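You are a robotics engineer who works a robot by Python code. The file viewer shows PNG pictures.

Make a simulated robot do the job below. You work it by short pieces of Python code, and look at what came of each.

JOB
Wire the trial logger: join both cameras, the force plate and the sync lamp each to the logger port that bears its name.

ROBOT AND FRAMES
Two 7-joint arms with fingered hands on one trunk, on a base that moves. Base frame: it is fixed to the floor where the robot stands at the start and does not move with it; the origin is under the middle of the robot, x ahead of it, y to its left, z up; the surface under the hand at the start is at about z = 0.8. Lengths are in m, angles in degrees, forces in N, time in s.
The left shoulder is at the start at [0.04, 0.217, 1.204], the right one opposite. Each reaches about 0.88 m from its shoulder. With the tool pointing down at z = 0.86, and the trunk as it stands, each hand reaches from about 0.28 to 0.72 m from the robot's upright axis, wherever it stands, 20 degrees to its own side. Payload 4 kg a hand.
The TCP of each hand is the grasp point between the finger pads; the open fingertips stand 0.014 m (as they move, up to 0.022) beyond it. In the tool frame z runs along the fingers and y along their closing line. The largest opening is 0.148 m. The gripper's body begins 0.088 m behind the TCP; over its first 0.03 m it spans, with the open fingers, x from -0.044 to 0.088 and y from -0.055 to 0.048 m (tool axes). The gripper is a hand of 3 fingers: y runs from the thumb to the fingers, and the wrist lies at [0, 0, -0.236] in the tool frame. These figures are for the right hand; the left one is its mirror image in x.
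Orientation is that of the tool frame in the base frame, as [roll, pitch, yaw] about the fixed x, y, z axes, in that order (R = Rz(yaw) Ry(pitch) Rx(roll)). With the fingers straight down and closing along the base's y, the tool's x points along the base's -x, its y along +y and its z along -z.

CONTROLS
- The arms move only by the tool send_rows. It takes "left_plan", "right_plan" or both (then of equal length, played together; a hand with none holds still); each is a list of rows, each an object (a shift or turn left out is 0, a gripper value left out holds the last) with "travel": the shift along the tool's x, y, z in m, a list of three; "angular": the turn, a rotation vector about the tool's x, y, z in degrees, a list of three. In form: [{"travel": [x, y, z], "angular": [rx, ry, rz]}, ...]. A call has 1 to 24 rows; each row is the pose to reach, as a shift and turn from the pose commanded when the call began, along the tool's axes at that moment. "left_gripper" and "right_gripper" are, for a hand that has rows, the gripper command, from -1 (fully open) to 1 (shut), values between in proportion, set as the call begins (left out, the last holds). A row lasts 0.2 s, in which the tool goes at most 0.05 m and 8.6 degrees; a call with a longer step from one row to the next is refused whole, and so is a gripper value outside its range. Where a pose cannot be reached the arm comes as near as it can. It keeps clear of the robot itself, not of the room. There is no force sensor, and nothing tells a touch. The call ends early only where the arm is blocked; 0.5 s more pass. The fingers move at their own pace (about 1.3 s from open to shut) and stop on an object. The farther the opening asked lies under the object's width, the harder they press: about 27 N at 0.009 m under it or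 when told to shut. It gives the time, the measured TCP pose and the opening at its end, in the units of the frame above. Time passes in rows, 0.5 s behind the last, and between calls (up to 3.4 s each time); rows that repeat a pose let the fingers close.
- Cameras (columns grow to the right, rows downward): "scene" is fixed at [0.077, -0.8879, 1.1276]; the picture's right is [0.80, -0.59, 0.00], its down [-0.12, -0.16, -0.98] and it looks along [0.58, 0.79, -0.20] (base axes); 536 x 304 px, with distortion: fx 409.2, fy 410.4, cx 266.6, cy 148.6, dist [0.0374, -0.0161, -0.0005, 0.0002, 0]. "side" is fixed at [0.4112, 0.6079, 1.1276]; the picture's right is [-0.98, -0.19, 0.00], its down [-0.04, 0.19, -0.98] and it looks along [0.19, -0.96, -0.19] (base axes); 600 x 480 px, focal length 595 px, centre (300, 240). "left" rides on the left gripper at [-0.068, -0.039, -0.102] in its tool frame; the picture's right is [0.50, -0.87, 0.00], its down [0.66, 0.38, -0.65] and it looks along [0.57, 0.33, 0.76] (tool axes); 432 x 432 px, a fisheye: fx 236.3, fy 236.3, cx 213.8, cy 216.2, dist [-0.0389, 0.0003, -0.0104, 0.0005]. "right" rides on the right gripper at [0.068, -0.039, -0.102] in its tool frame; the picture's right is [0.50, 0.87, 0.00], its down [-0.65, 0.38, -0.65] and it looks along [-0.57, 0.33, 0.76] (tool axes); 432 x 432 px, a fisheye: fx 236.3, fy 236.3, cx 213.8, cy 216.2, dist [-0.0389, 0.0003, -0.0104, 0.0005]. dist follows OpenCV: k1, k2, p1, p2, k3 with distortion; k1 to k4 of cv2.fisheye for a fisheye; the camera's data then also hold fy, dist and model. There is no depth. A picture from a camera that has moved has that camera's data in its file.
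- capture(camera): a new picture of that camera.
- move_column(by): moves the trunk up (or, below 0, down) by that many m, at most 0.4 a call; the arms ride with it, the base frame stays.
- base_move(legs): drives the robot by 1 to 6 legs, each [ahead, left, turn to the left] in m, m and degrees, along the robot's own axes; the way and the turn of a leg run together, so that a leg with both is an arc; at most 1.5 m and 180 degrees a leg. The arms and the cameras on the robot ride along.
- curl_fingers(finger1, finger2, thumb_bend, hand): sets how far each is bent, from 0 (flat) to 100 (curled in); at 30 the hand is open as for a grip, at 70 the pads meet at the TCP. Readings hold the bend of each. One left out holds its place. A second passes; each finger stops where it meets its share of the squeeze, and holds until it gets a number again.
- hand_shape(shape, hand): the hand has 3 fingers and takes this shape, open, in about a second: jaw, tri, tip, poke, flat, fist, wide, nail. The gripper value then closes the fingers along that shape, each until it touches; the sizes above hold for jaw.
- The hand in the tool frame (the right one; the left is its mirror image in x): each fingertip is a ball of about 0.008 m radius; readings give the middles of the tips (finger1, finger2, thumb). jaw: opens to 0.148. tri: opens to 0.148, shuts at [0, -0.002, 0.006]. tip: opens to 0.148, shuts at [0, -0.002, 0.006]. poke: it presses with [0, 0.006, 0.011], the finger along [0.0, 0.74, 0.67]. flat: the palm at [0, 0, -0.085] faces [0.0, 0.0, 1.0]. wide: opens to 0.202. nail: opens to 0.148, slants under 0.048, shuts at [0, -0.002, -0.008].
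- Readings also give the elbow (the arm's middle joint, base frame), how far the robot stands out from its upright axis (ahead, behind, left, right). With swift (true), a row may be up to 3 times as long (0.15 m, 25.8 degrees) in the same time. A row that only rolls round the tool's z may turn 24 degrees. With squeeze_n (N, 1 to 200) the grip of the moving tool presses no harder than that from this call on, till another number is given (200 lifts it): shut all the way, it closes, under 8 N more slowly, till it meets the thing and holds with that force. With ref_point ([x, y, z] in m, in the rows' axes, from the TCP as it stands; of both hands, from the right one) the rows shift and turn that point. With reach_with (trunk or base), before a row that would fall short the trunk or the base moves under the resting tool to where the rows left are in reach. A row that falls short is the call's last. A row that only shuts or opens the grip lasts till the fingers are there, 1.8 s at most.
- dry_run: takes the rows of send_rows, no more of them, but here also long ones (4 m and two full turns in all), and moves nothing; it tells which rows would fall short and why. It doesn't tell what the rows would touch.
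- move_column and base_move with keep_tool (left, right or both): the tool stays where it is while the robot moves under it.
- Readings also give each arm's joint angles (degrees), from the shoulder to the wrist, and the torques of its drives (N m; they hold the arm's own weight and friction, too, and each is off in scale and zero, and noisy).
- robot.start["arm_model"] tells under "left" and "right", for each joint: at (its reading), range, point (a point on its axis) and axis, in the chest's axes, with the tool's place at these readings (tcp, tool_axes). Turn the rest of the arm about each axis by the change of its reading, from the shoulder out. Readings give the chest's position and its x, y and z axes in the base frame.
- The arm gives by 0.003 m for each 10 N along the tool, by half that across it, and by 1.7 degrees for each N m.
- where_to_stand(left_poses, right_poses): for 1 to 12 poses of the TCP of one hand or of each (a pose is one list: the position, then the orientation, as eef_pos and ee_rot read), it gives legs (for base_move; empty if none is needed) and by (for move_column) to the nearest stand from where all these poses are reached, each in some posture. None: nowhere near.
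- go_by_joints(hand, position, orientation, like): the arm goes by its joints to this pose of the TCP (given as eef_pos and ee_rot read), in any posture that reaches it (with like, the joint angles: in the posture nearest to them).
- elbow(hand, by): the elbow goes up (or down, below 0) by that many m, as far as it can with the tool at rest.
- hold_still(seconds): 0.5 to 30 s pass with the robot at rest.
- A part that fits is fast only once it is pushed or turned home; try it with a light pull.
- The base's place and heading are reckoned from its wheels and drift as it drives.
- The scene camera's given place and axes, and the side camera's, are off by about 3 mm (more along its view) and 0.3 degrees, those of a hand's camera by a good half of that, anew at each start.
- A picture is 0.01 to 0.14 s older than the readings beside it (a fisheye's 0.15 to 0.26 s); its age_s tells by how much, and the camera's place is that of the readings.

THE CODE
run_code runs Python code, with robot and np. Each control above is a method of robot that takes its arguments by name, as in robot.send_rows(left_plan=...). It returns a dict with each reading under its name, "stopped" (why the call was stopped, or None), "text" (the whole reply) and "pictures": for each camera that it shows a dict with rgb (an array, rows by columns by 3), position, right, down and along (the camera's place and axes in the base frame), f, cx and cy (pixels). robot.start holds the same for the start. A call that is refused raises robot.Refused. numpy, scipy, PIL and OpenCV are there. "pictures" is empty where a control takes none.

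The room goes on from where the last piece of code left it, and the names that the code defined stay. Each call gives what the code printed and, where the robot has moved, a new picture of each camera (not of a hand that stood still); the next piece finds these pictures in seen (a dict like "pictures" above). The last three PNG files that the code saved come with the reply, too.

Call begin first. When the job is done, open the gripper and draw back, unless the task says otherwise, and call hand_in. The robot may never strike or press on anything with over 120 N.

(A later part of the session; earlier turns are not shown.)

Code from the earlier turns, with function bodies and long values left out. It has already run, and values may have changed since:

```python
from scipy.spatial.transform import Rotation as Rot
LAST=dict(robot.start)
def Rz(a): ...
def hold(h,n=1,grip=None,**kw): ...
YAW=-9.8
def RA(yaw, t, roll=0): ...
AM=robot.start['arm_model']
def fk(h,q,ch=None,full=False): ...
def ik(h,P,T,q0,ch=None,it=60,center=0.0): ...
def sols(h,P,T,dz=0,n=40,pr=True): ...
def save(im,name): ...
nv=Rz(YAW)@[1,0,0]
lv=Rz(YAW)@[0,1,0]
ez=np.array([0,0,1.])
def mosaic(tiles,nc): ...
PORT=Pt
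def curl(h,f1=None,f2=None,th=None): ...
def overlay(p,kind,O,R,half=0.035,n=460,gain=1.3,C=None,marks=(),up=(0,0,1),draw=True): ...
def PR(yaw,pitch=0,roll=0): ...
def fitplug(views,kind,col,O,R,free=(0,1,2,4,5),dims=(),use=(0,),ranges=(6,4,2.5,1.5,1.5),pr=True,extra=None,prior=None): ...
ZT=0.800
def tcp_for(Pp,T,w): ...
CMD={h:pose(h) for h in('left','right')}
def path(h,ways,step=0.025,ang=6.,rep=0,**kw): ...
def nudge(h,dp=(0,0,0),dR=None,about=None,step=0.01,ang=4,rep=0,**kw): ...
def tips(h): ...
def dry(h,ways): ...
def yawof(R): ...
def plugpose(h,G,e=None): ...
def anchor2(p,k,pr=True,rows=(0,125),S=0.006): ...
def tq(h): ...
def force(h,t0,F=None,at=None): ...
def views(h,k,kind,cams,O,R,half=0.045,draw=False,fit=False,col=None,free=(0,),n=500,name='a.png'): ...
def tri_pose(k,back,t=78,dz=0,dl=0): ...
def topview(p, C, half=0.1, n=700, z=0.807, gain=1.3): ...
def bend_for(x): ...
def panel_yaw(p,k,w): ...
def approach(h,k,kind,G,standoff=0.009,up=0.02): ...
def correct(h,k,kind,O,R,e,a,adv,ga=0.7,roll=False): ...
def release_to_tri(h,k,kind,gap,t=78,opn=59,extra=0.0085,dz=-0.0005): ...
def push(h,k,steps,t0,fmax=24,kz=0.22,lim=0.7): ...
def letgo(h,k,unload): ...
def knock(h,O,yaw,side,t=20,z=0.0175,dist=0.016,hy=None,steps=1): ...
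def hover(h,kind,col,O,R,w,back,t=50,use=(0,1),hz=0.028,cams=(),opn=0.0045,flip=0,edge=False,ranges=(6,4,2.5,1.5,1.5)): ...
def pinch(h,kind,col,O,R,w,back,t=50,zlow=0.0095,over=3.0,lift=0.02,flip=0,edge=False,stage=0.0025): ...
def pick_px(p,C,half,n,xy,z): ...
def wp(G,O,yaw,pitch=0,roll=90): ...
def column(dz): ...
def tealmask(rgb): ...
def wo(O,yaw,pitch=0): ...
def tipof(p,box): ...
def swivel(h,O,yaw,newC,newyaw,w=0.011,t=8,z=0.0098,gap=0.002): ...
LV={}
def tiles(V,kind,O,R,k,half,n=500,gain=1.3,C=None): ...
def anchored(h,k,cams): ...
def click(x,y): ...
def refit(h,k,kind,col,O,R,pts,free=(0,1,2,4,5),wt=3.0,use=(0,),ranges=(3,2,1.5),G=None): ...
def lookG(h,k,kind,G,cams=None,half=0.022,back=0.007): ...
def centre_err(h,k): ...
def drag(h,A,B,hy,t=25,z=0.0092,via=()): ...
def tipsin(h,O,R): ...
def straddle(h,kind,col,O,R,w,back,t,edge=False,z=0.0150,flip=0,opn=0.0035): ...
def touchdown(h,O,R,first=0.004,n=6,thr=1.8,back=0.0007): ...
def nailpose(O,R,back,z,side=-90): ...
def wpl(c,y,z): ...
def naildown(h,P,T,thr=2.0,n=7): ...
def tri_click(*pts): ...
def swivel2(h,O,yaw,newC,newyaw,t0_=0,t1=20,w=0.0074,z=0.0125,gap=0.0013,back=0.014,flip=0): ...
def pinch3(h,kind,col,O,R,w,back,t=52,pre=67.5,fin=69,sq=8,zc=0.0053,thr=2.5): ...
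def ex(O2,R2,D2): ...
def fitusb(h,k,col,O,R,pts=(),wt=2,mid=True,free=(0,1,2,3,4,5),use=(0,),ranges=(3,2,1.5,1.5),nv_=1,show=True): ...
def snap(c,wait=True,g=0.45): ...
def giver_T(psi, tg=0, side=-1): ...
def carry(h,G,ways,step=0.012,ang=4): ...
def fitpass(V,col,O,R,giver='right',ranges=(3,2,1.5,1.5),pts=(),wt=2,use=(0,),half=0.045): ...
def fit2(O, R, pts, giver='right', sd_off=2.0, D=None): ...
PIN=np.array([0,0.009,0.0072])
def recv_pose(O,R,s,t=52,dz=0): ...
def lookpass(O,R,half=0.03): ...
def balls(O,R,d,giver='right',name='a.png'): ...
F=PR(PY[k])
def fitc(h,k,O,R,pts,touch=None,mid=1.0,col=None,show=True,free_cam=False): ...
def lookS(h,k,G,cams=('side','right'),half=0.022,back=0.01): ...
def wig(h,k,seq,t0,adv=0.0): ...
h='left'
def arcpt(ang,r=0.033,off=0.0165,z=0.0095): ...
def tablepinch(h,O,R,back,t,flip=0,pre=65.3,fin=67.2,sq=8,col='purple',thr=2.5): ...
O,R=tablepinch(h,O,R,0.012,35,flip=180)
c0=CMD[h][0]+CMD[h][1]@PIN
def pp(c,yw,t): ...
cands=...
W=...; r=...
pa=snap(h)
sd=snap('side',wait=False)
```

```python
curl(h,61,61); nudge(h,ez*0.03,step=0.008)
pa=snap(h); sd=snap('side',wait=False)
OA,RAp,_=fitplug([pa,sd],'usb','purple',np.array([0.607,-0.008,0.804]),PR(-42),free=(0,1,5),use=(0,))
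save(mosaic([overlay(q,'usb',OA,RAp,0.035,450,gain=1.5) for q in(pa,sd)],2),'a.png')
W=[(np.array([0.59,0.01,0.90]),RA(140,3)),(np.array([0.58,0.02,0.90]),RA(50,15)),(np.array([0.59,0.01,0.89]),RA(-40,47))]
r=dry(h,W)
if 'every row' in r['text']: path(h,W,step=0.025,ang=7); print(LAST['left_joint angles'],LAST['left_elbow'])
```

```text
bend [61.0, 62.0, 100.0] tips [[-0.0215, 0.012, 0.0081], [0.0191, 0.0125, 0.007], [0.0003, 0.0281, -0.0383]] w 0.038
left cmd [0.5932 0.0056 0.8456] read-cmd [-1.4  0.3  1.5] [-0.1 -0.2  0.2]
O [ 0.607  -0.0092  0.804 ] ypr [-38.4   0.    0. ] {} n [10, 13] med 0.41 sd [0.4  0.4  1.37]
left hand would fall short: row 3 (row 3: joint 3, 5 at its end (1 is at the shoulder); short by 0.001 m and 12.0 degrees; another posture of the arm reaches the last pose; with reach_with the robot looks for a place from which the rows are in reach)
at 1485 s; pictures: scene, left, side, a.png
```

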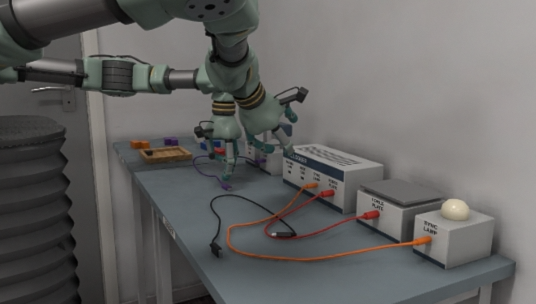

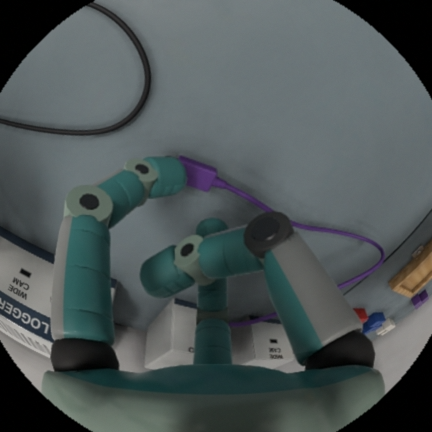

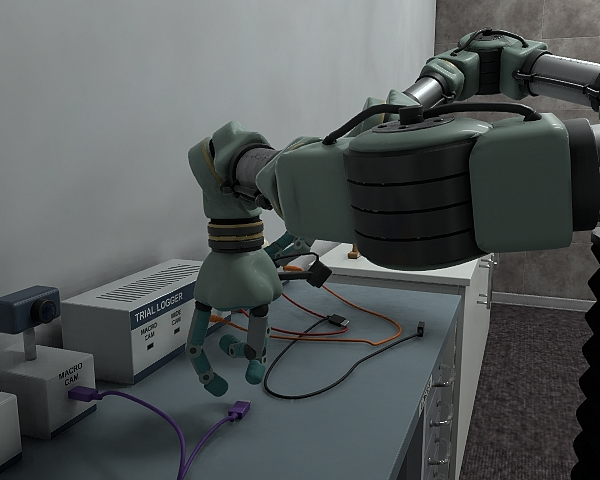

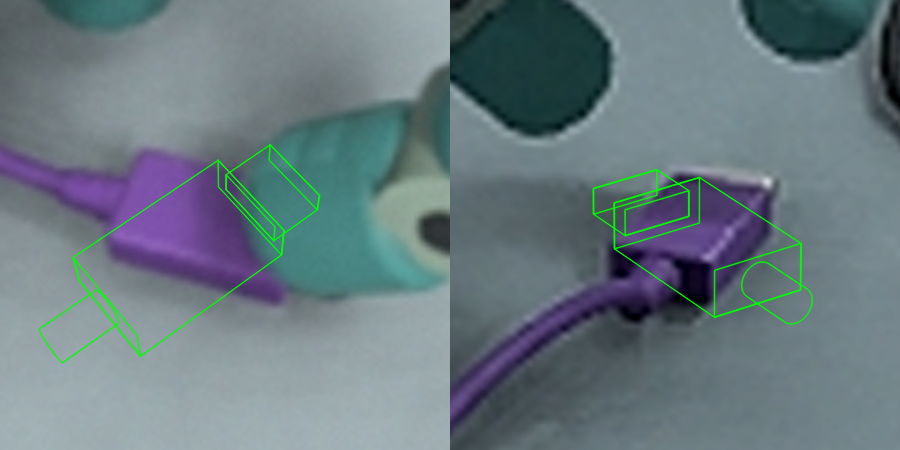

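```python
OA,RAp,_=fitplug([pa,sd],'usb','purple',np.array([0.596,-0.016,0.804]),PR(-95),free=(0,1,5),use=(0,),ranges=(8,6,4,2.5,1.5,1.5))
save(mosaic([overlay(q,'usb',OA,RAp,0.035,450,gain=1.5) for q in(pa,sd)],2),'a.png')
def track(h,q,ways,n=8):
    P0,T0=ways[0]; q,e=ik(h,np.array(P0,float),T0,q); rg=np.array(AM[h]['range']); print('start',np.round(q),'%.4f'%e)
    for P1,T1 in ways[1:]:
        rv=Rot.from_matrix(T1@T0.T).as_rotvec(); em=0
        for i in range(1,n+1):
            q,e=ik(h,np.array(P0)+(np.array(P1)-P0)*i/n,Rot.from_rotvec(rv*i/n).as_matrix()@T0,q); em=max(em,e)
        print(np.round(q),'err %.4f'%em,'margin %.0f'%min((q-rg[:,0]).min(),(rg[:,1]-q).min()),'elbow',np.round(fk(h,q,None,True)[2][3],2)); P0,T0=np.array(P1),T1
ways=[([0.60,0.01,0.90],RA(-95,47)),([0.60,0.01,0.818],RA(-95,47)),([0.75,-0.045,0.92],RA(-50,47)),([0.71,-0.077,0.85],RA(-10,47)),([0.70,-0.075,0.84],RA(-10,76))]
S=sols('left',*ways[0],pr=4)
for s in S[:3]: track('left',s[1],ways)
```

```text
O [ 0.6015 -0.0172  0.804 ] ypr [-94.1   0.    0. ] {} n [59, 11] med 0.14 sd [0.18 0.15 0.53]
  m44 [ 72.  21. -66.  63. -98.  87. -87.] [0.38 0.32 1.04]
  m44 [ 72.  21. -65.  63. -98.  87. -87.] [0.38 0.32 1.04]
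  m34 [  62.   14.  -38.   63. -130.  108.  -95.] [0.37 0.28 0.98]
  m33 [  61.   13.  -37.   63. -131.  109.  -95.] [0.37 0.28 0.98]
start [ 72.  21. -66.  63. -98.  87. -87.] 0.0000
[ 65.  19. -66.  56. -97.  82. -95.] err 0.0002 margin 42 elbow [0.37 0.31 1.  ]
[  76.    6.  -64.   46. -120.   61.  -35.] err 0.0000 margin 29 elbow [0.4  0.23 1.06]
[  78.    0.  -94.   64. -162.   69.   52.] err 0.0002 margin 2 elbow [0.4  0.19 1.06]
[  96.  -20. -145.   76. -162.   69.  135.] err 0.1322 margin 2 elbow [0.38 0.07 1.15]
start [ 72.  21. -65.  63. -98.  87. -87.] 0.0000
[ 65.  19. -65.  56. -98.  83. -95.] err 0.0002 margin 42 elbow [0.37 0.31 1.  ]
[  76.    6.  -63.   46. -121.   61.  -35.] err 0.0000 margin 29 elbow [0.4  0.23 1.06]
[  78.    0.  -94.   64. -162.   69.   52.] err 0.0002 margin 2 elbow [0.4  0.19 1.06]
[  96.  -20. -145.   76. -162.   69.  135.] err 0.1322 margin 2 elbow [0.38 0.07 1.15]
start [  62.   14.  -38.   63. -130.  108.  -95.] 0.0000
[  56.   12.  -38.   56. -130.  102. -102.] err 0.0002 margin 34 elbow [0.35 0.27 0.95]
[  67.   -3.  -28.   46. -155.   79.  -50.] err 0.0000 margin 9 elbow [0.39 0.18 1.02]
[  78.    0.  -94.   64. -162.   69.   52.] err 0.0002 margin 2 elbow [0.4  0.19 1.06]
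[  96.  -20. -145.   76. -162.   69.  135.] err 0.1322 margin 2 elbow [0.38 0.07 1.15]
at 1485 s; pictures: a.png
```

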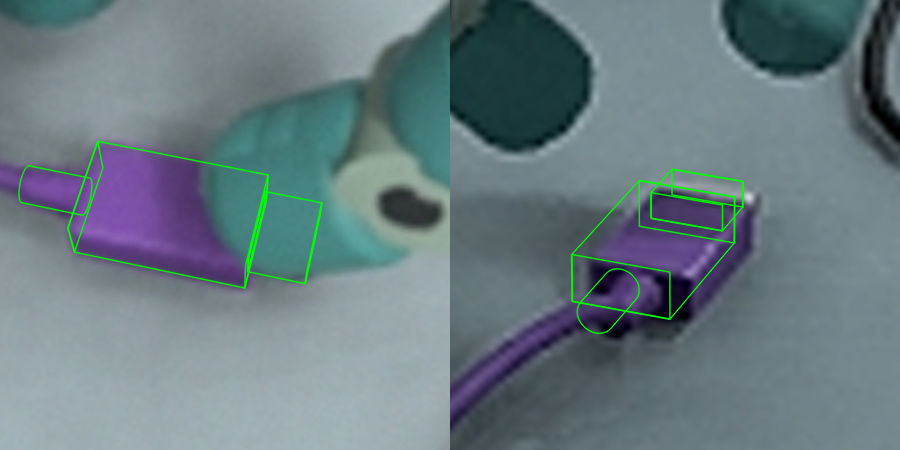

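```python
for yw in(-95,-85,-75):
  for t in (47,30):
    S=sols('left',[0.60,0.0,0.818],RA(yw,t),pr=False,n=60); S=[s for s in S if s[1][4]>0 and s[1][5]<0]
    print(yw,t,[(int(s[0]),np.round(s[1]).astype(int).tolist(),np.round(s[2],2).tolist()) for s in S[:2]])
print(LAST['left_joint angles'])
```

```text
-95 47 [(21, [73, 20, -85, 56, 143, -71, 125], [0.38, 0.31, 1.03]), (17, [51, -6, 2, 56, 91, -131, 148], [0.34, 0.18, 0.93])]
-95 30 [(28, [78, 16, -88, 59, 128, -77, 144], [0.39, 0.29, 1.06]), (27, [83, 15, -100, 59, 136, -70, 138], [0.4, 0.29, 1.09])]
-85 47 [(33, [72, 25, -86, 68, 131, -57, 136], [0.37, 0.34, 1.03]), (25, [77, 24, -95, 68, 138, -52, 131], [0.37, 0.34, 1.05])]
-85 30 [(21, [85, 18, -104, 68, 130, -59, 150], [0.39, 0.3, 1.1]), (21, [85, 18, -103, 68, 129, -60, 151], [0.39, 0.3, 1.1])]
-75 47 [(31, [83, 26, -108, 78, 132, -33, 140], [0.38, 0.35, 1.08]), (30, [84, 26, -109, 78, 134, -32, 139], [0.38, 0.35, 1.09])]
-75 30 [(14, [93, 17, -119, 74, 130, -43, 158], [0.4, 0.3, 1.14]), (13, [93, 17, -118, 74, 129, -44, 159], [0.4, 0.3, 1.14])]
[81.7, 2.3, -82.1, 55.2, 117.6, -115.3, 50.7]
at 1485 s; pictures: none, as the robot has not moved
```

```python
base=[(np.array([0.60,0.01,0.88]),RA(130,3)),(np.array([0.62,0.01,0.89]),RA(70,20)),(np.array([0.65,0.02,0.89]),RA(28,35)),(np.array([0.64,0.01,0.89]),RA(-10,47)),(np.array([0.61,0.0,0.88]),RA(-40,50))]
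r=dry(h,base)
if 'every row' in r['text']:
    path(h,base,step=0.025,ang=7); print(LAST['left_joint angles'],LAST['left_elbow'])
    for yw in(-60,-68,-76,-84):
        print(yw,end=' '); dry(h,[(np.array([0.60,0.0,0.85]),RA(yw,47)),(np.array([0.60,0.0,0.815]),RA(yw,47))])
```

```text
left hand would fall short: row 5 (row 5: the arm is stretched; short by 0.02 m and 207.0 degrees; another posture of the arm reaches the last pose; with reach_with the robot looks for a place from which the rows are in reach)
at 1485 s; pictures: scene, side
```

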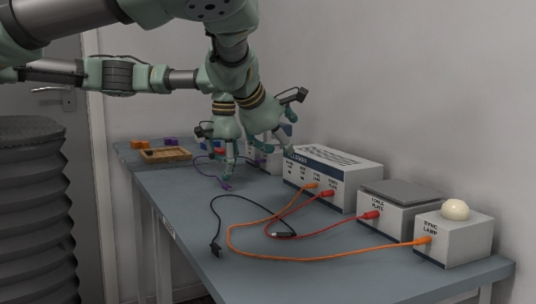

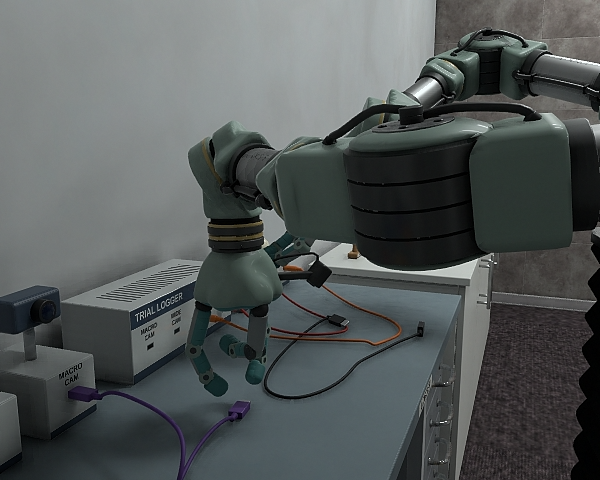

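```python
path(h,base[:4],step=0.025,ang=6.5); print(LAST['left_joint angles'],LAST['left_elbow'])
for yw in(-60,-68,-76,-84):
    print(yw,end=' '); dry(h,[base[4],(np.array([0.60,0.0,0.85]),RA(yw,47)),(np.array([0.60,0.0,0.815]),RA(yw,47))])
```

```text
left cmd [0.6397 0.01   0.8901] read-cmd [-1.8  0.   0.4] [ 0.   0.1 -0.3]
[75.5, 19.3, -84.3, 99.8, 59.3, -92.1, -79.3] [0.3831, 0.3083, 1.0427]
-60 every row is in reach
-68 every row is in reach
-76 every row is in reach
-84 every row is in reach
at 1491 s; pictures: scene, left, side
```

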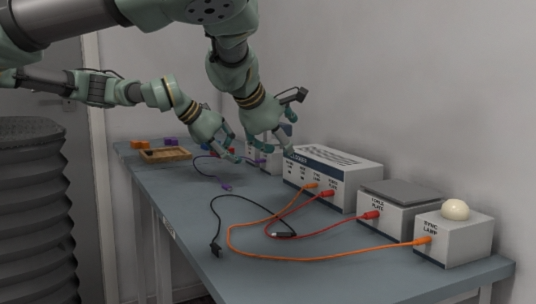

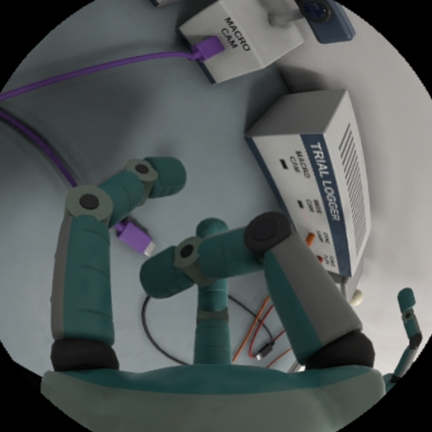

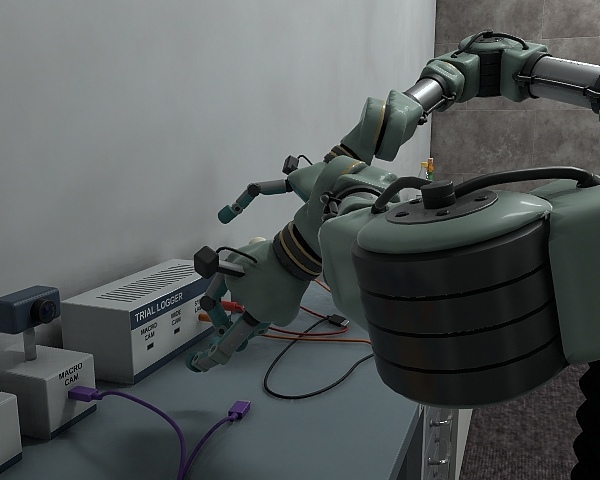

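```python
pl=snap('left'); sd=snap('side',wait=False); pr_=snap('right',wait=False)
Vc=[anchor2(pl,'Lm'),anchor2(sd,'Lm'),pr_]
Cn=PORT['Lm']+lv*0.037; Cn[2]=0.90; print(Cn)
LV.update(V=Vc,C=Cn,half=0.03,n=500)
save(np.hstack([overlay(q,'usb',Cn,F,0.03,500,C=Cn,marks=[Cn],draw=False,gain=1.2) for q in Vc]),'a.png')
save(np.hstack([overlay(q,'usb',Cn,F,0.1,600,C=Cn+[0.03,0.05,0],marks=[Cn],draw=False,gain=1.2) for q in Vc[:2]]),'b.png')
```

```text
left anchor shift mm [-1.6 -0.6 -1. ] ncc 0.77
[ 0.7501 -0.0458  0.9   ]
at 1492 s; pictures: scene, side, a.png, b.png
```

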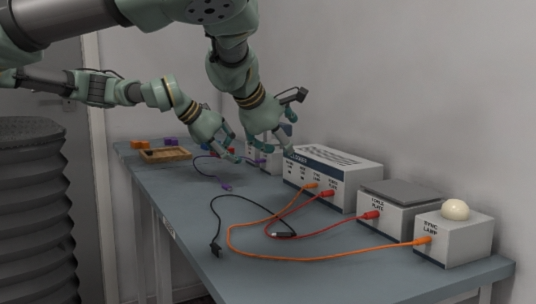

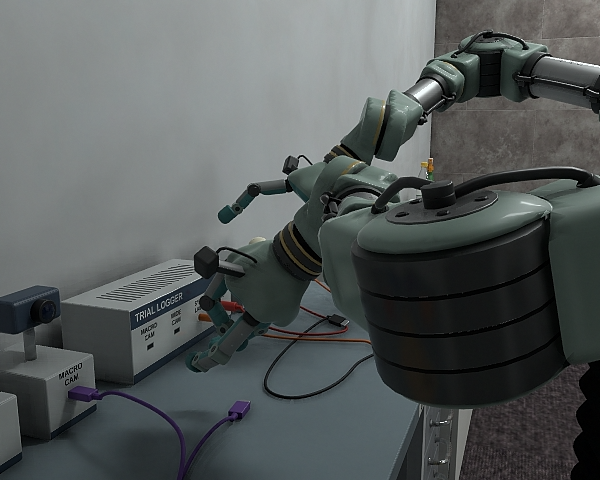

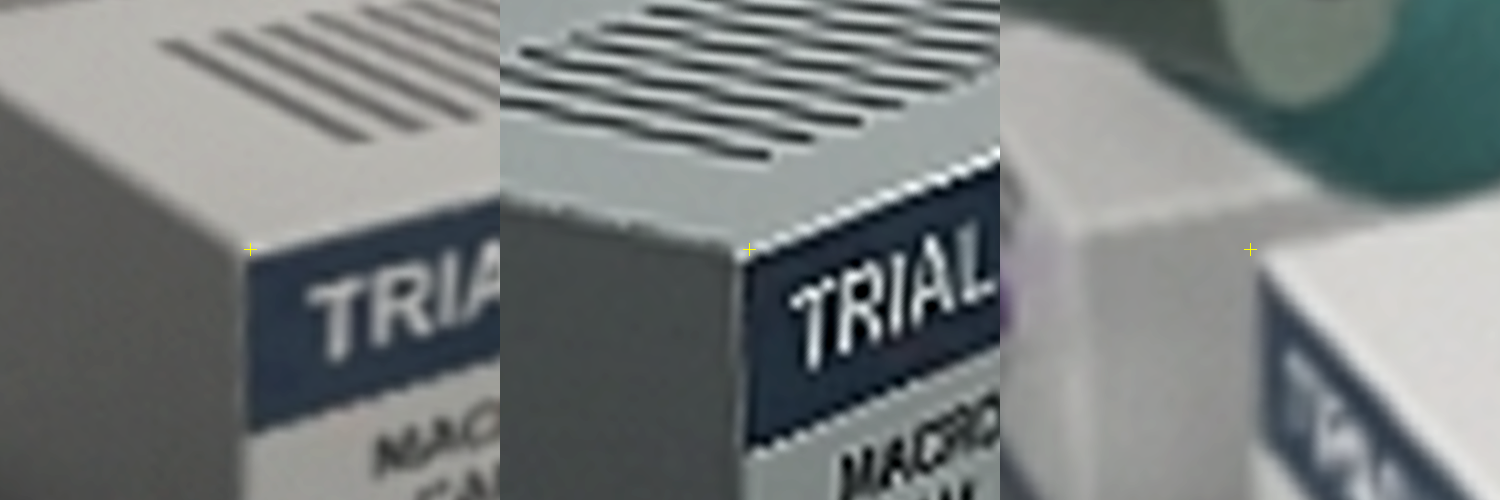

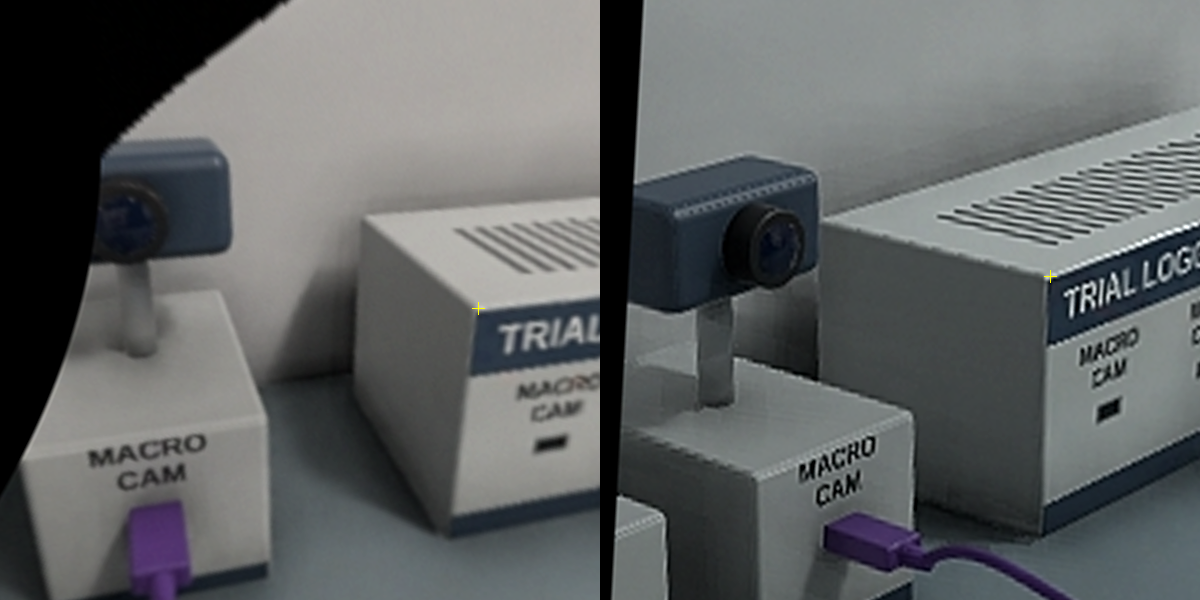

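```python
CN=tri_click((245,253),(740,255),(1257,253)); print('corner',CN)
LV.update(V=Vc[:2],C=Cn+[0.03,0.05,0],half=0.1,n=600)
print(tri_click((130,222),(782,243)),tri_click((228,152),(818,175)),tri_click((232,250),(820,262)))
curl(h,59,59)
T=RA(-84,47); Pp=OA-0.017*RAp[:,0]; Pp[2]=ZT+0.028
path(h,[base[4],(tcp_for(Pp+ez*0.025,T,0.016),T),(tcp_for(Pp,T,0.016),T)],step=0.015,ang=5); print(LAST['left_joint angles'],LAST['left_elbow'])
pa=snap(h); O,R,_=fitplug([pa],'usb','purple',OA,RAp,free=(0,1,5),use=(0,)); print(tipsin(h,O,R))
save(overlay(pa,'usb',O,R,0.045,600,marks=tips(h),gain=1.4),'a.png')
```

```text
corner (array([ 0.7512, -0.0459,  0.8992]), array([ 0. , -0.1,  0.2, -0. ,  0. , -0.1]))
(array([0.7922, 0.0547, 0.93  ]), array([ 0.3, -0.1,  0.1,  0.3])) (array([0.8019, 0.0195, 0.9449]), array([-1.2,  0.3, -0.1, -1.4])) (array([0.8009, 0.0203, 0.9134]), array([ 0.3, -0.1,  0.1,  0.4]))
bend [59.0, 59.0, 100.0] tips [[-0.024, 0.0137, 0.006], [0.0246, 0.0133, 0.0063], [-0.0002, 0.0296, -0.039]] w 0.038
left cmd [ 0.603  -0.0026  0.8395] read-cmd [-0.2  0.3  1.2] [-0.2 -0.   0.1]
[98.7, 18.0, -134.9, 73.0, -9.3, 36.4, -101.7] [0.3934, 0.3084, 1.1575]
O [ 0.599  -0.0137  0.804 ] ypr [-91.6   0.    0. ] {} n [59] med 0.20 sd [0.14 0.2  0.7 ]
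[[-19.6, 26.2, 21.7], [-12.7, -21.9, 21.7]]
at 1499 s; pictures: scene, left, side, a.png
```

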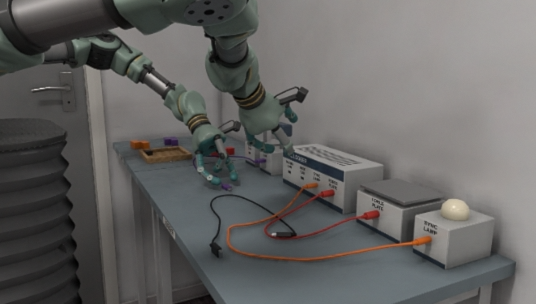

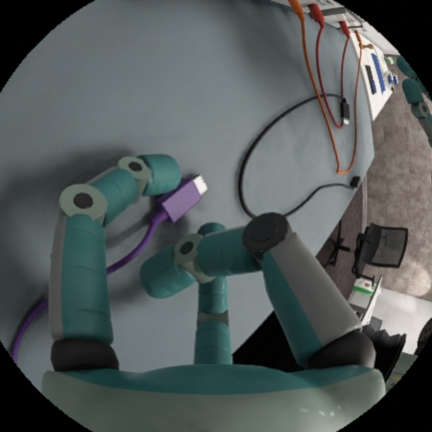

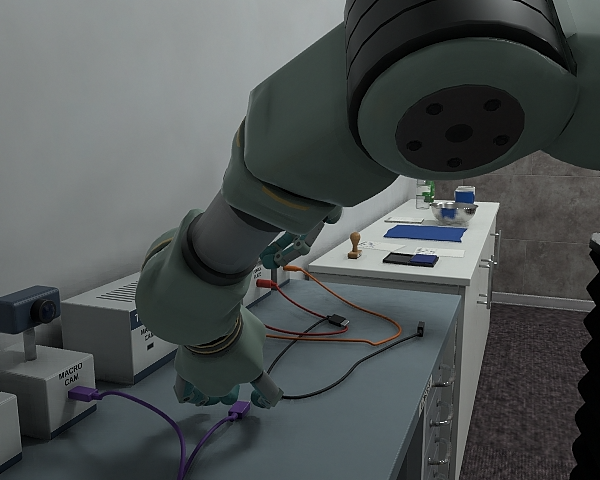

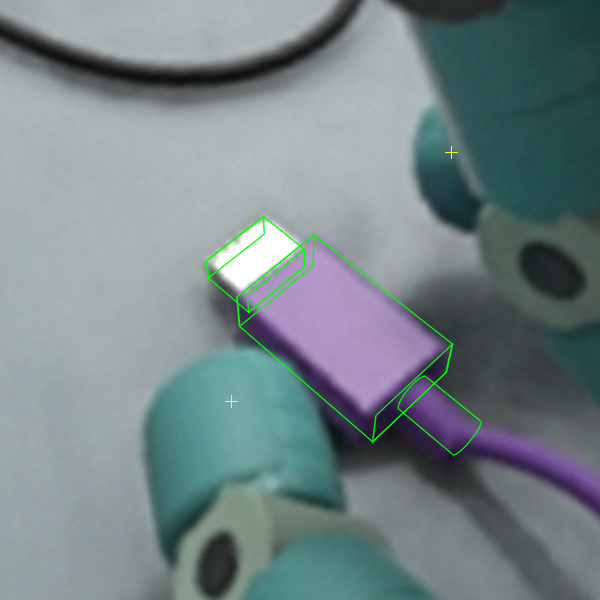

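```python
CN=np.array([0.7508,-0.0455,0.8993]); YC=YAW-43
def ppose(c,yw,t): T=RA(yw,t); return np.array(c,float)-T@PIN,T
Pp=O-0.018*R[:,0]
W=[ppose([*Pp[:2],0.808],-91,47),ppose([*Pp[:2],0.83],-88,47),ppose([0.67,-0.01,0.915],-65,47),ppose(CN+[0,0,0.02],YC,47),ppose(CN+[0,0,0.004],YC,47),ppose(CN+[-0.04,0.01,0.015],-40,47),ppose([0.69,-0.073,0.86],YAW,47),ppose([0.715,-0.077,0.84],YAW,47),ppose([0.70,-0.075,0.84],YAW,76)]
r=dry(h,W)
```

```text
left hand would fall short: row 9 (row 9: joint 3, 5 at its end (1 is at the shoulder); short by 0.01 m and 15.0 degrees; another posture of the arm reaches the last pose; with reach_with the robot looks for a place from which the rows are in reach)
at 1499 s; pictures: scene, side
```

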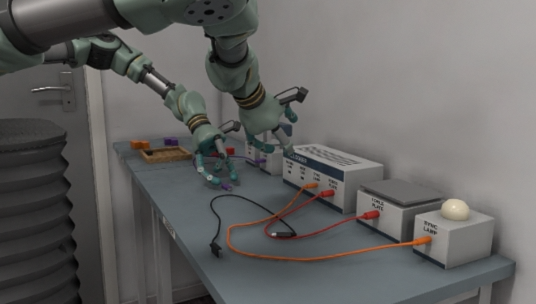

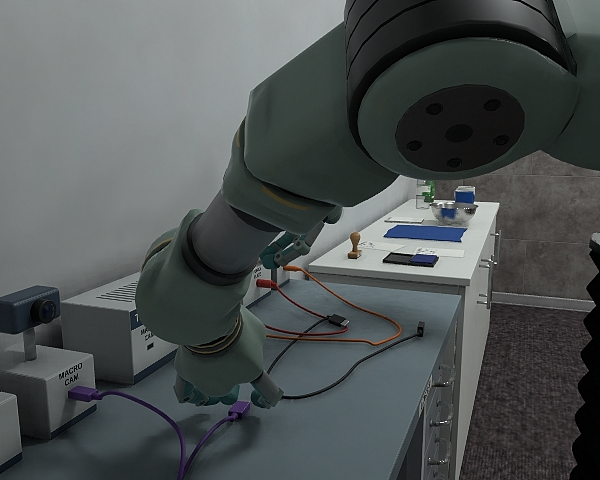

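```python
tail=[ppose(CN+[-0.03,0.03,0.02],YC,47),ppose(CN+[0,0,0.004],YC,47),ppose(CN+[-0.04,0.01,0.015],-40,47),ppose([0.69,-0.073,0.86],YAW,47),ppose([0.715,-0.077,0.84],YAW,47),ppose([0.70,-0.075,0.84],YAW,76)]
head=[ppose([*Pp[:2],0.808],-91,47),ppose([*Pp[:2],0.83],-86,47)]
for mid in ([ppose([0.605,0.0,0.86],-40,50)],[ppose([0.605,0.0,0.85],-60,55),ppose([0.62,0.0,0.86],-30,52)],[ppose([0.605,0.0,0.85],-40,50),ppose([0.64,0.0,0.86],-10,47)]):
    dry(h,head+mid+tail)
dry(h,head+[ppose([0.605,0.0,0.86],-40,50)]+tail[3:]);
```

```text
left hand would fall short: row 9 (row 9: joint 3, 5 at its end (1 is at the shoulder); short by 0.011 m and 15.0 degrees; another posture of the arm reaches the last pose; with reach_with the robot looks for a place from which the rows are in reach)
left hand would fall short: row 7, 10 (row 7: joint 3 at its end (1 is at the shoulder); short by 0.005 m and 2.0 degrees; another posture of the arm reaches the last pose; with reach_with the robot looks for a place from which the rows are in reach)
left hand would fall short: row 10 (row 10: joint 3, 5 at its end (1 is at the shoulder); short by 0.011 m and 15.0 degrees; another posture of the arm reaches the last pose; with reach_with the robot looks for a place from which the rows are in reach)
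every row is in reach
at 1499 s; pictures: scene, side
```

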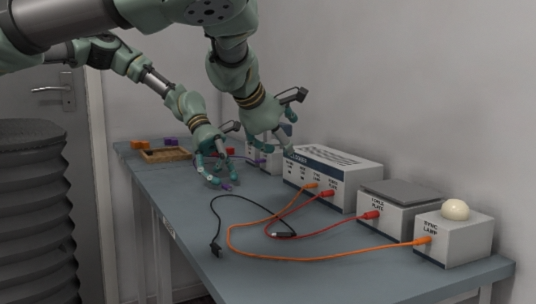

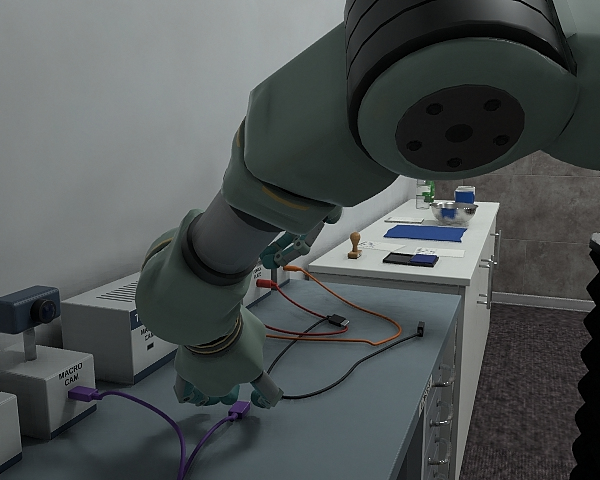

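```python
hold(h,1,squeeze_n=10)
O,R=straddle(h,'usb','purple',O,R,0.016,0.0185,47,z=0.018)
O,R=tablepinch(h,O,R,0.0185,47)
nudge(h,ez*0.012,step=0.003,free=False)
pa=snap(h); sd=snap('side',wait=False); zt=tips(h)[:2,2].mean()
tiles([pa,sd],'usb',np.r_[O[:2],zt-0.0043],R,None,0.03,n=600,C=np.r_[O[:2],zt-0.0043]-0.014*R[:,0])
G,O,R,e,a=fitusb(h,None,'purple',np.r_[O[:2],zt-0.0043],R,free=(0,1,2,4,5))
```

```text
O [ 0.5997 -0.0137  0.804 ] ypr [-93.7   0.    0. ] {} n [68] med 0.16 sd [0.11 0.17 0.59]
centre err [ 2.1 -0.   0. ] yaw err -2.2 [[-21.9, 21.7, 11.5], [-19.6, -26.8, 11.6]]
bend [62.0, 62.0, 100.0] tips [[-0.0205, 0.0124, 0.0052], [0.0201, 0.0122, 0.0058], [-0.0002, 0.0296, -0.039]] w 0.0373
O [ 0.5999 -0.0143  0.804 ] ypr [-92.   0.   0.] {} n [64] med 0.23 sd [0.12 0.25 0.92]
centre err [-0.2 -0.3  0. ] yaw err 1.5 [[-20.5, 20.8, 11.0], [-21.1, -19.8, 10.8]]
bend [62.0, 62.0, 100.0] tips [[-0.0205, 0.0124, 0.0052], [0.0201, 0.0122, 0.0058], [-0.0002, 0.0296, -0.039]] w 0.0373
bend [64.0, 64.0, 100.0] tips [[-0.0166, 0.0096, 0.0059], [0.0157, 0.01, 0.0062], [-0.0002, 0.0296, -0.039]] w 0.0364
[[-18.6, 16.6, 6.7], [-19.0, -15.7, 6.2]]
[ 0.3 -0.3 -0.2] [[-18.5, 16.2, 6.6], [-18.8, -16.1, 6.1]] [64.0, 64.0, 100.0] 0.8215
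[ 0.2 -0.2  0.4] [[-18.6, 17.1, 5.3], [-19.0, -15.2, 4.8]] [64.0, 64.0, 100.0] 0.8205
[ 0.7 -1.6 -0.2] [[-17.9, 16.5, 5.1], [-18.7, -17.0, 4.5]] [64.0, 64.0, 100.0] 0.8195
[-0.5  0.4  4.5] [[-18.3, 16.6, 4.4], [-19.0, -15.6, 4.8]] [64.0, 64.0, 100.0] 0.8185
bend [65.0, 65.0, 100.0] tips [[-0.015, 0.0082, 0.0066], [0.0147, 0.0081, 0.0067], [-0.0002, 0.0296, -0.039]] w 0.0374
[[-17.5, 15.7, 4.2], [-17.7, -14.0, 4.2]]
left cmd [0.6005 0.002  0.8305] read-cmd [-0.2  0.4 -0.1] [-0.1 -0.  -0. ]
O [ 0.6    -0.0168  0.8148] ypr [-92.1  -1.8   0.1] {} n [52] med 0.12 sd [0.21 0.39 0.63 2.24 1.11]
res [] pinch centre in plug [-19.1  -0.1   3.2]
at 1514 s; pictures: scene, left, side, b.png, a.png
```

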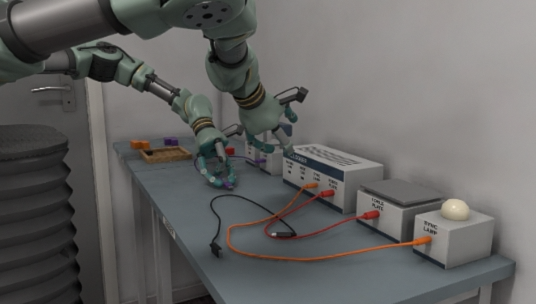

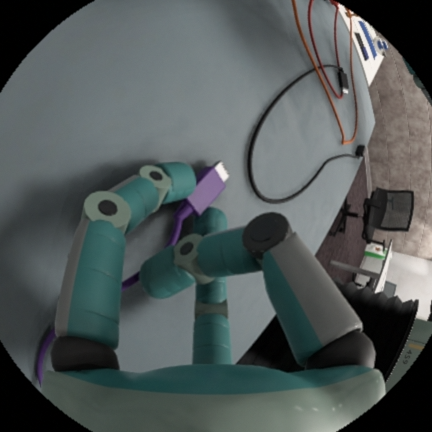

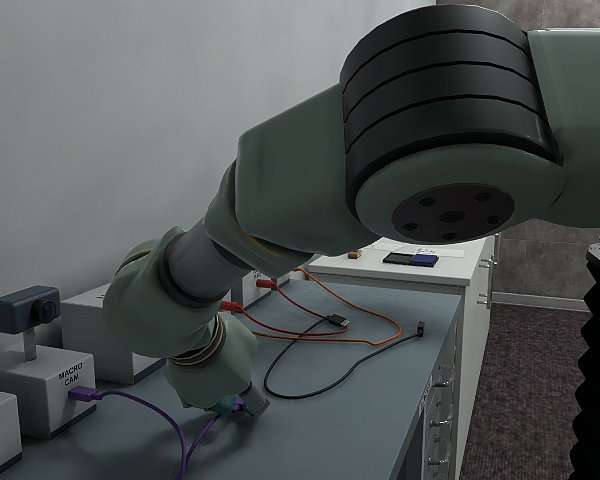

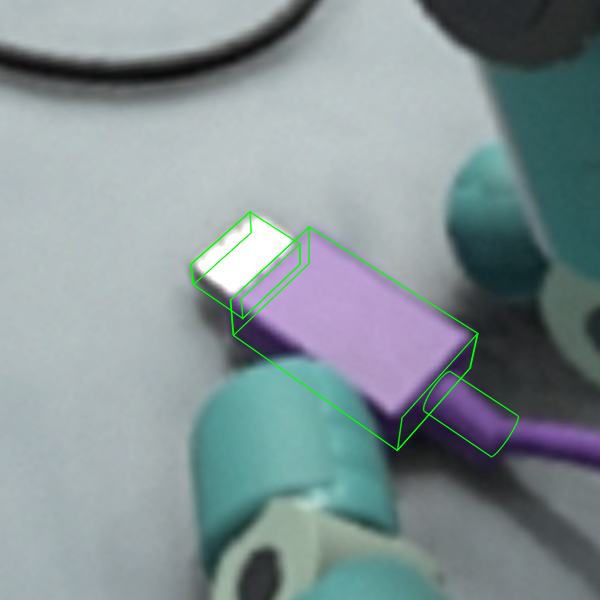

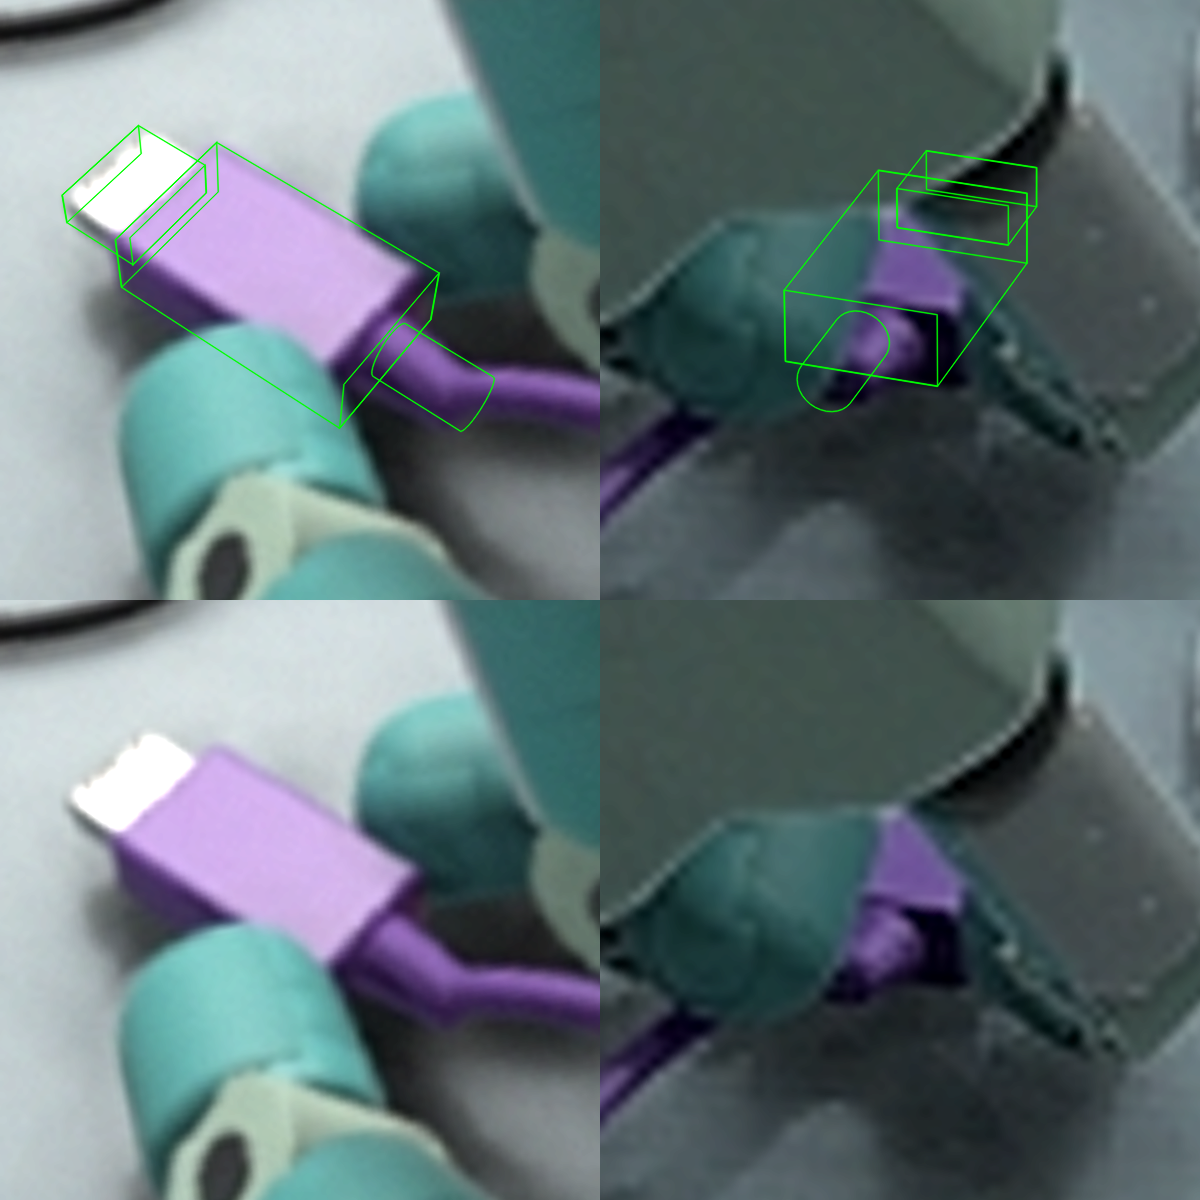

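```python
dg=Rz(YAW-45)@np.array([1,0,0.]); Cc=CN+dg*0.0055
W=[ppose([0.603,0.0,0.84],-85,47),ppose([0.67,-0.01,0.905],-65,47),ppose(Cc-dg*0.03+ez*0.02,YC,47),ppose(Cc+ez*0.015,YC,47)]
path(h,W,step=0.015,ang=4); print(LAST['left_joint angles'],LAST['left_bend'])
pl=snap('left',g=0.35); sd=anchor2(snap('side',wait=False),'Lm'); pr_=snap('right',wait=False)
O,R=plugpose(h,G,pl['tcp']); LV.update(V=[pl,sd,pr_],C=Cc+ez*0.004,half=0.03,n=500)
edges=[CN,CN-lv*0.02,CN+nv*0.02,CN-ez*0.015]
save(mosaic([overlay(q,'usb',O,R,0.03,500,C=LV['C'],marks=edges,gain=1.2,draw=d_) for d_ in(True,False) for q in LV['V']],3),'a.png')
```

```text
left cmd [ 0.7548 -0.0508  0.926 ] read-cmd [ 1.9 -0.4  1.3] [ 0.1 -0.3 -0.3]
[100.6, 2.1, -131.0, 43.6, -29.3, 35.7, -52.5] [63.0, 64.0, 100.0]
at 1519 s; pictures: scene, left, side, a.png
```

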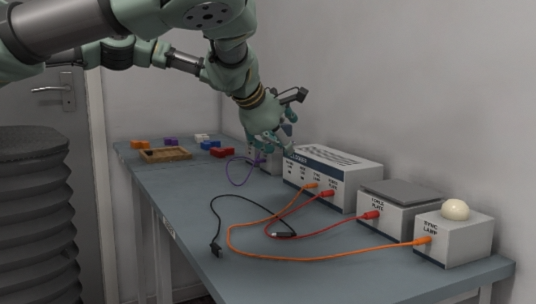

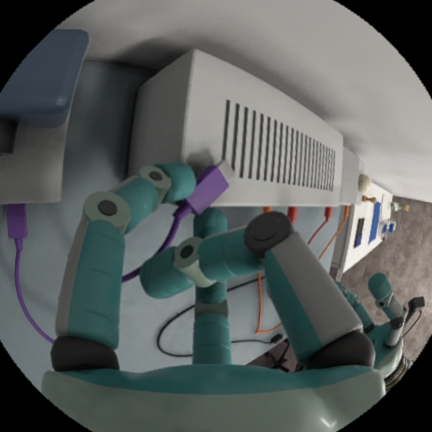

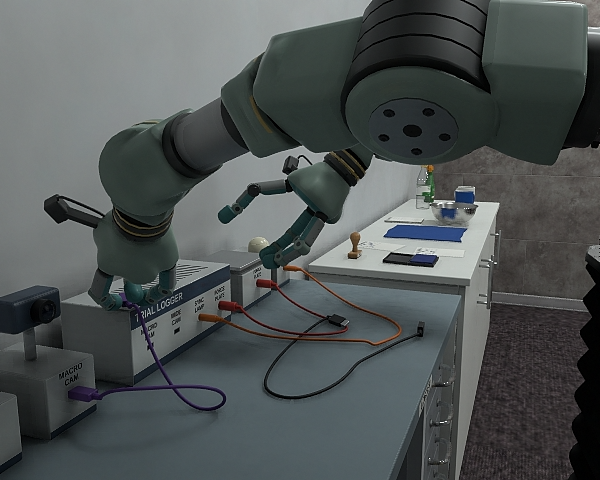

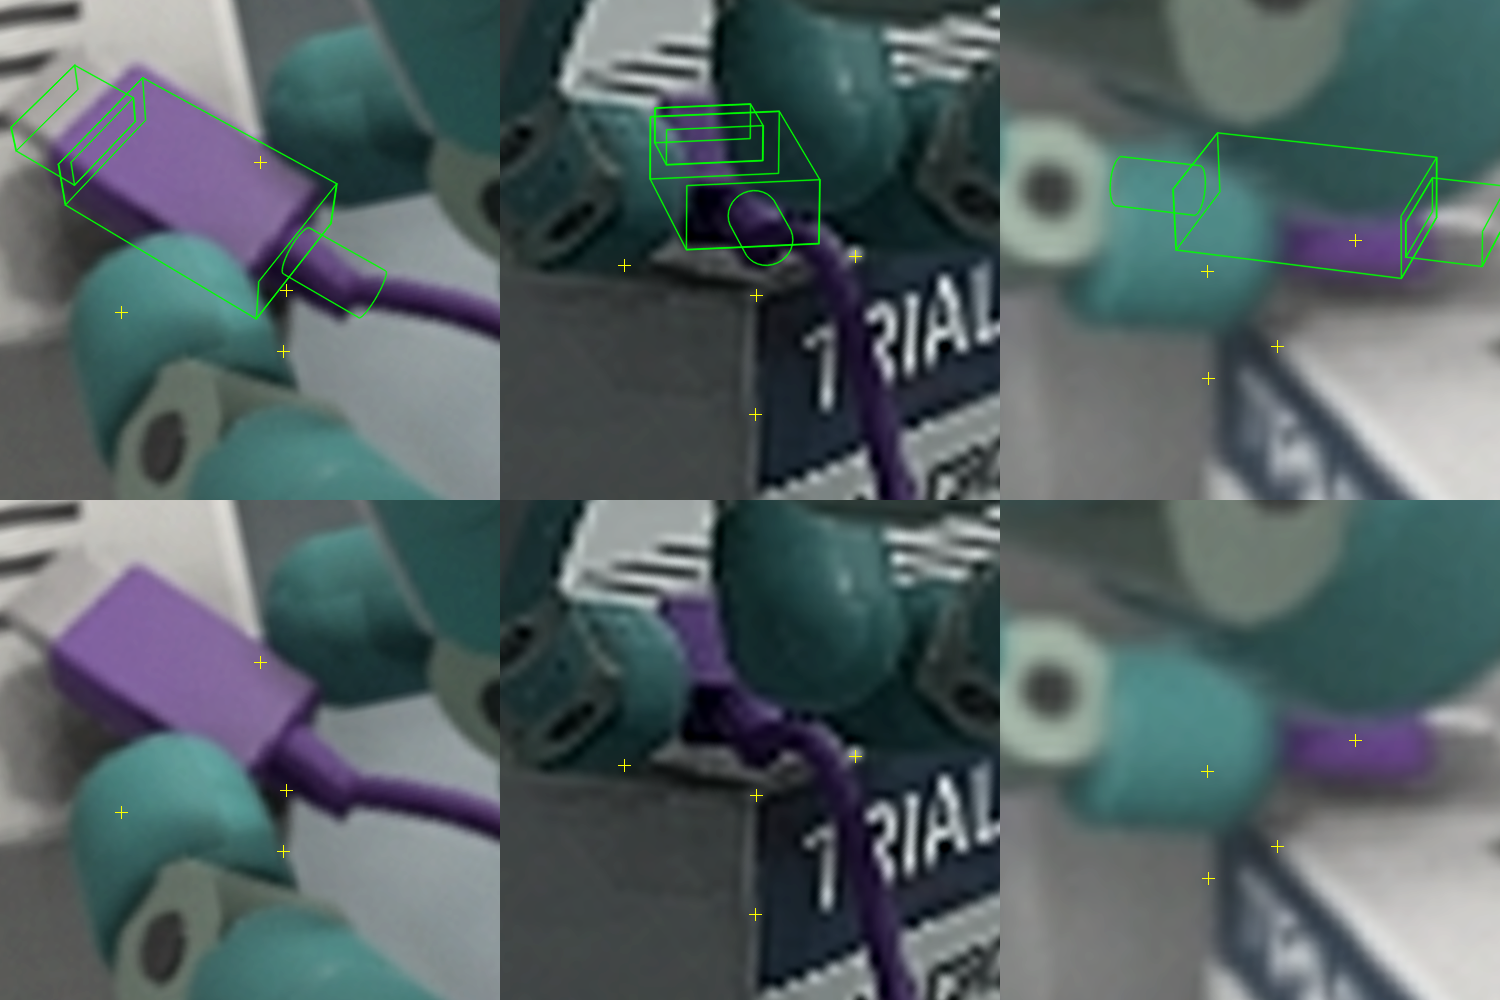

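```python
t0=tq(h)
nudge(h,-dg*0.002-ez*0.006,free=False,step=0.003,pr=False); print(np.round(force(h,t0),1),np.round(tips(h)[:2,2],4))
for i in range(4):
    nudge(h,dg*0.0006-ez*0.0013,free=False,pr=False); f=force(h,t0); print(np.round(f,1),np.round(tips(h)[:2,2],4),LAST['left_bend'],np.round((CMD[h][0]+CMD[h][1]@PIN)[2],4))
    if f[2]>9: break
pl=snap('left',g=0.5); sd=anchor2(snap('side',wait=False),'Lm'); pr_=snap('right',wait=False)
O,R=plugpose(h,G,pl['tcp']); O[2]=CN[2]+0.004; R=PR(yawof(R)); LV.update(V=[pl,sd,pr_],C=Cc+ez*0.004,half=0.03,n=500)
G2,O,R,e,a=fitusb(h,None,'purple',O,R,free=(0,1,5),mid=False,show=False)
save(mosaic([overlay(q,'usb',O,R,0.03,500,C=LV['C'],marks=list(tips(h)[:2]),gain=1.2,draw=d_) for d_ in(True,False) for q in LV['V']],3),'a.png')
```

```text
[ 0.4 -0.6  1.7] [0.9068 0.9083]
[-0.5  0.1  3.1] [0.906  0.9067] [64.0, 64.0, 100.0] 0.9072
[-1.1  1.2  3.3] [0.905  0.9058] [64.0, 64.0, 100.0] 0.9059
[-0.2  0.2  1.9] [0.9036 0.9043] [64.0, 64.0, 100.0] 0.9046
[-1.2  1.   3.2] [0.9028 0.9035] [64.0, 64.0, 100.0] 0.9033
O [ 0.7682 -0.0674  0.9033] ypr [-51.4   0.    0. ] {} n [59] med 0.09 sd [0.09 0.14 0.8 ]
res [] pinch centre in plug [-22.7   0.4  -0.1]
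at 1522 s; pictures: scene, left, side, a.png
```

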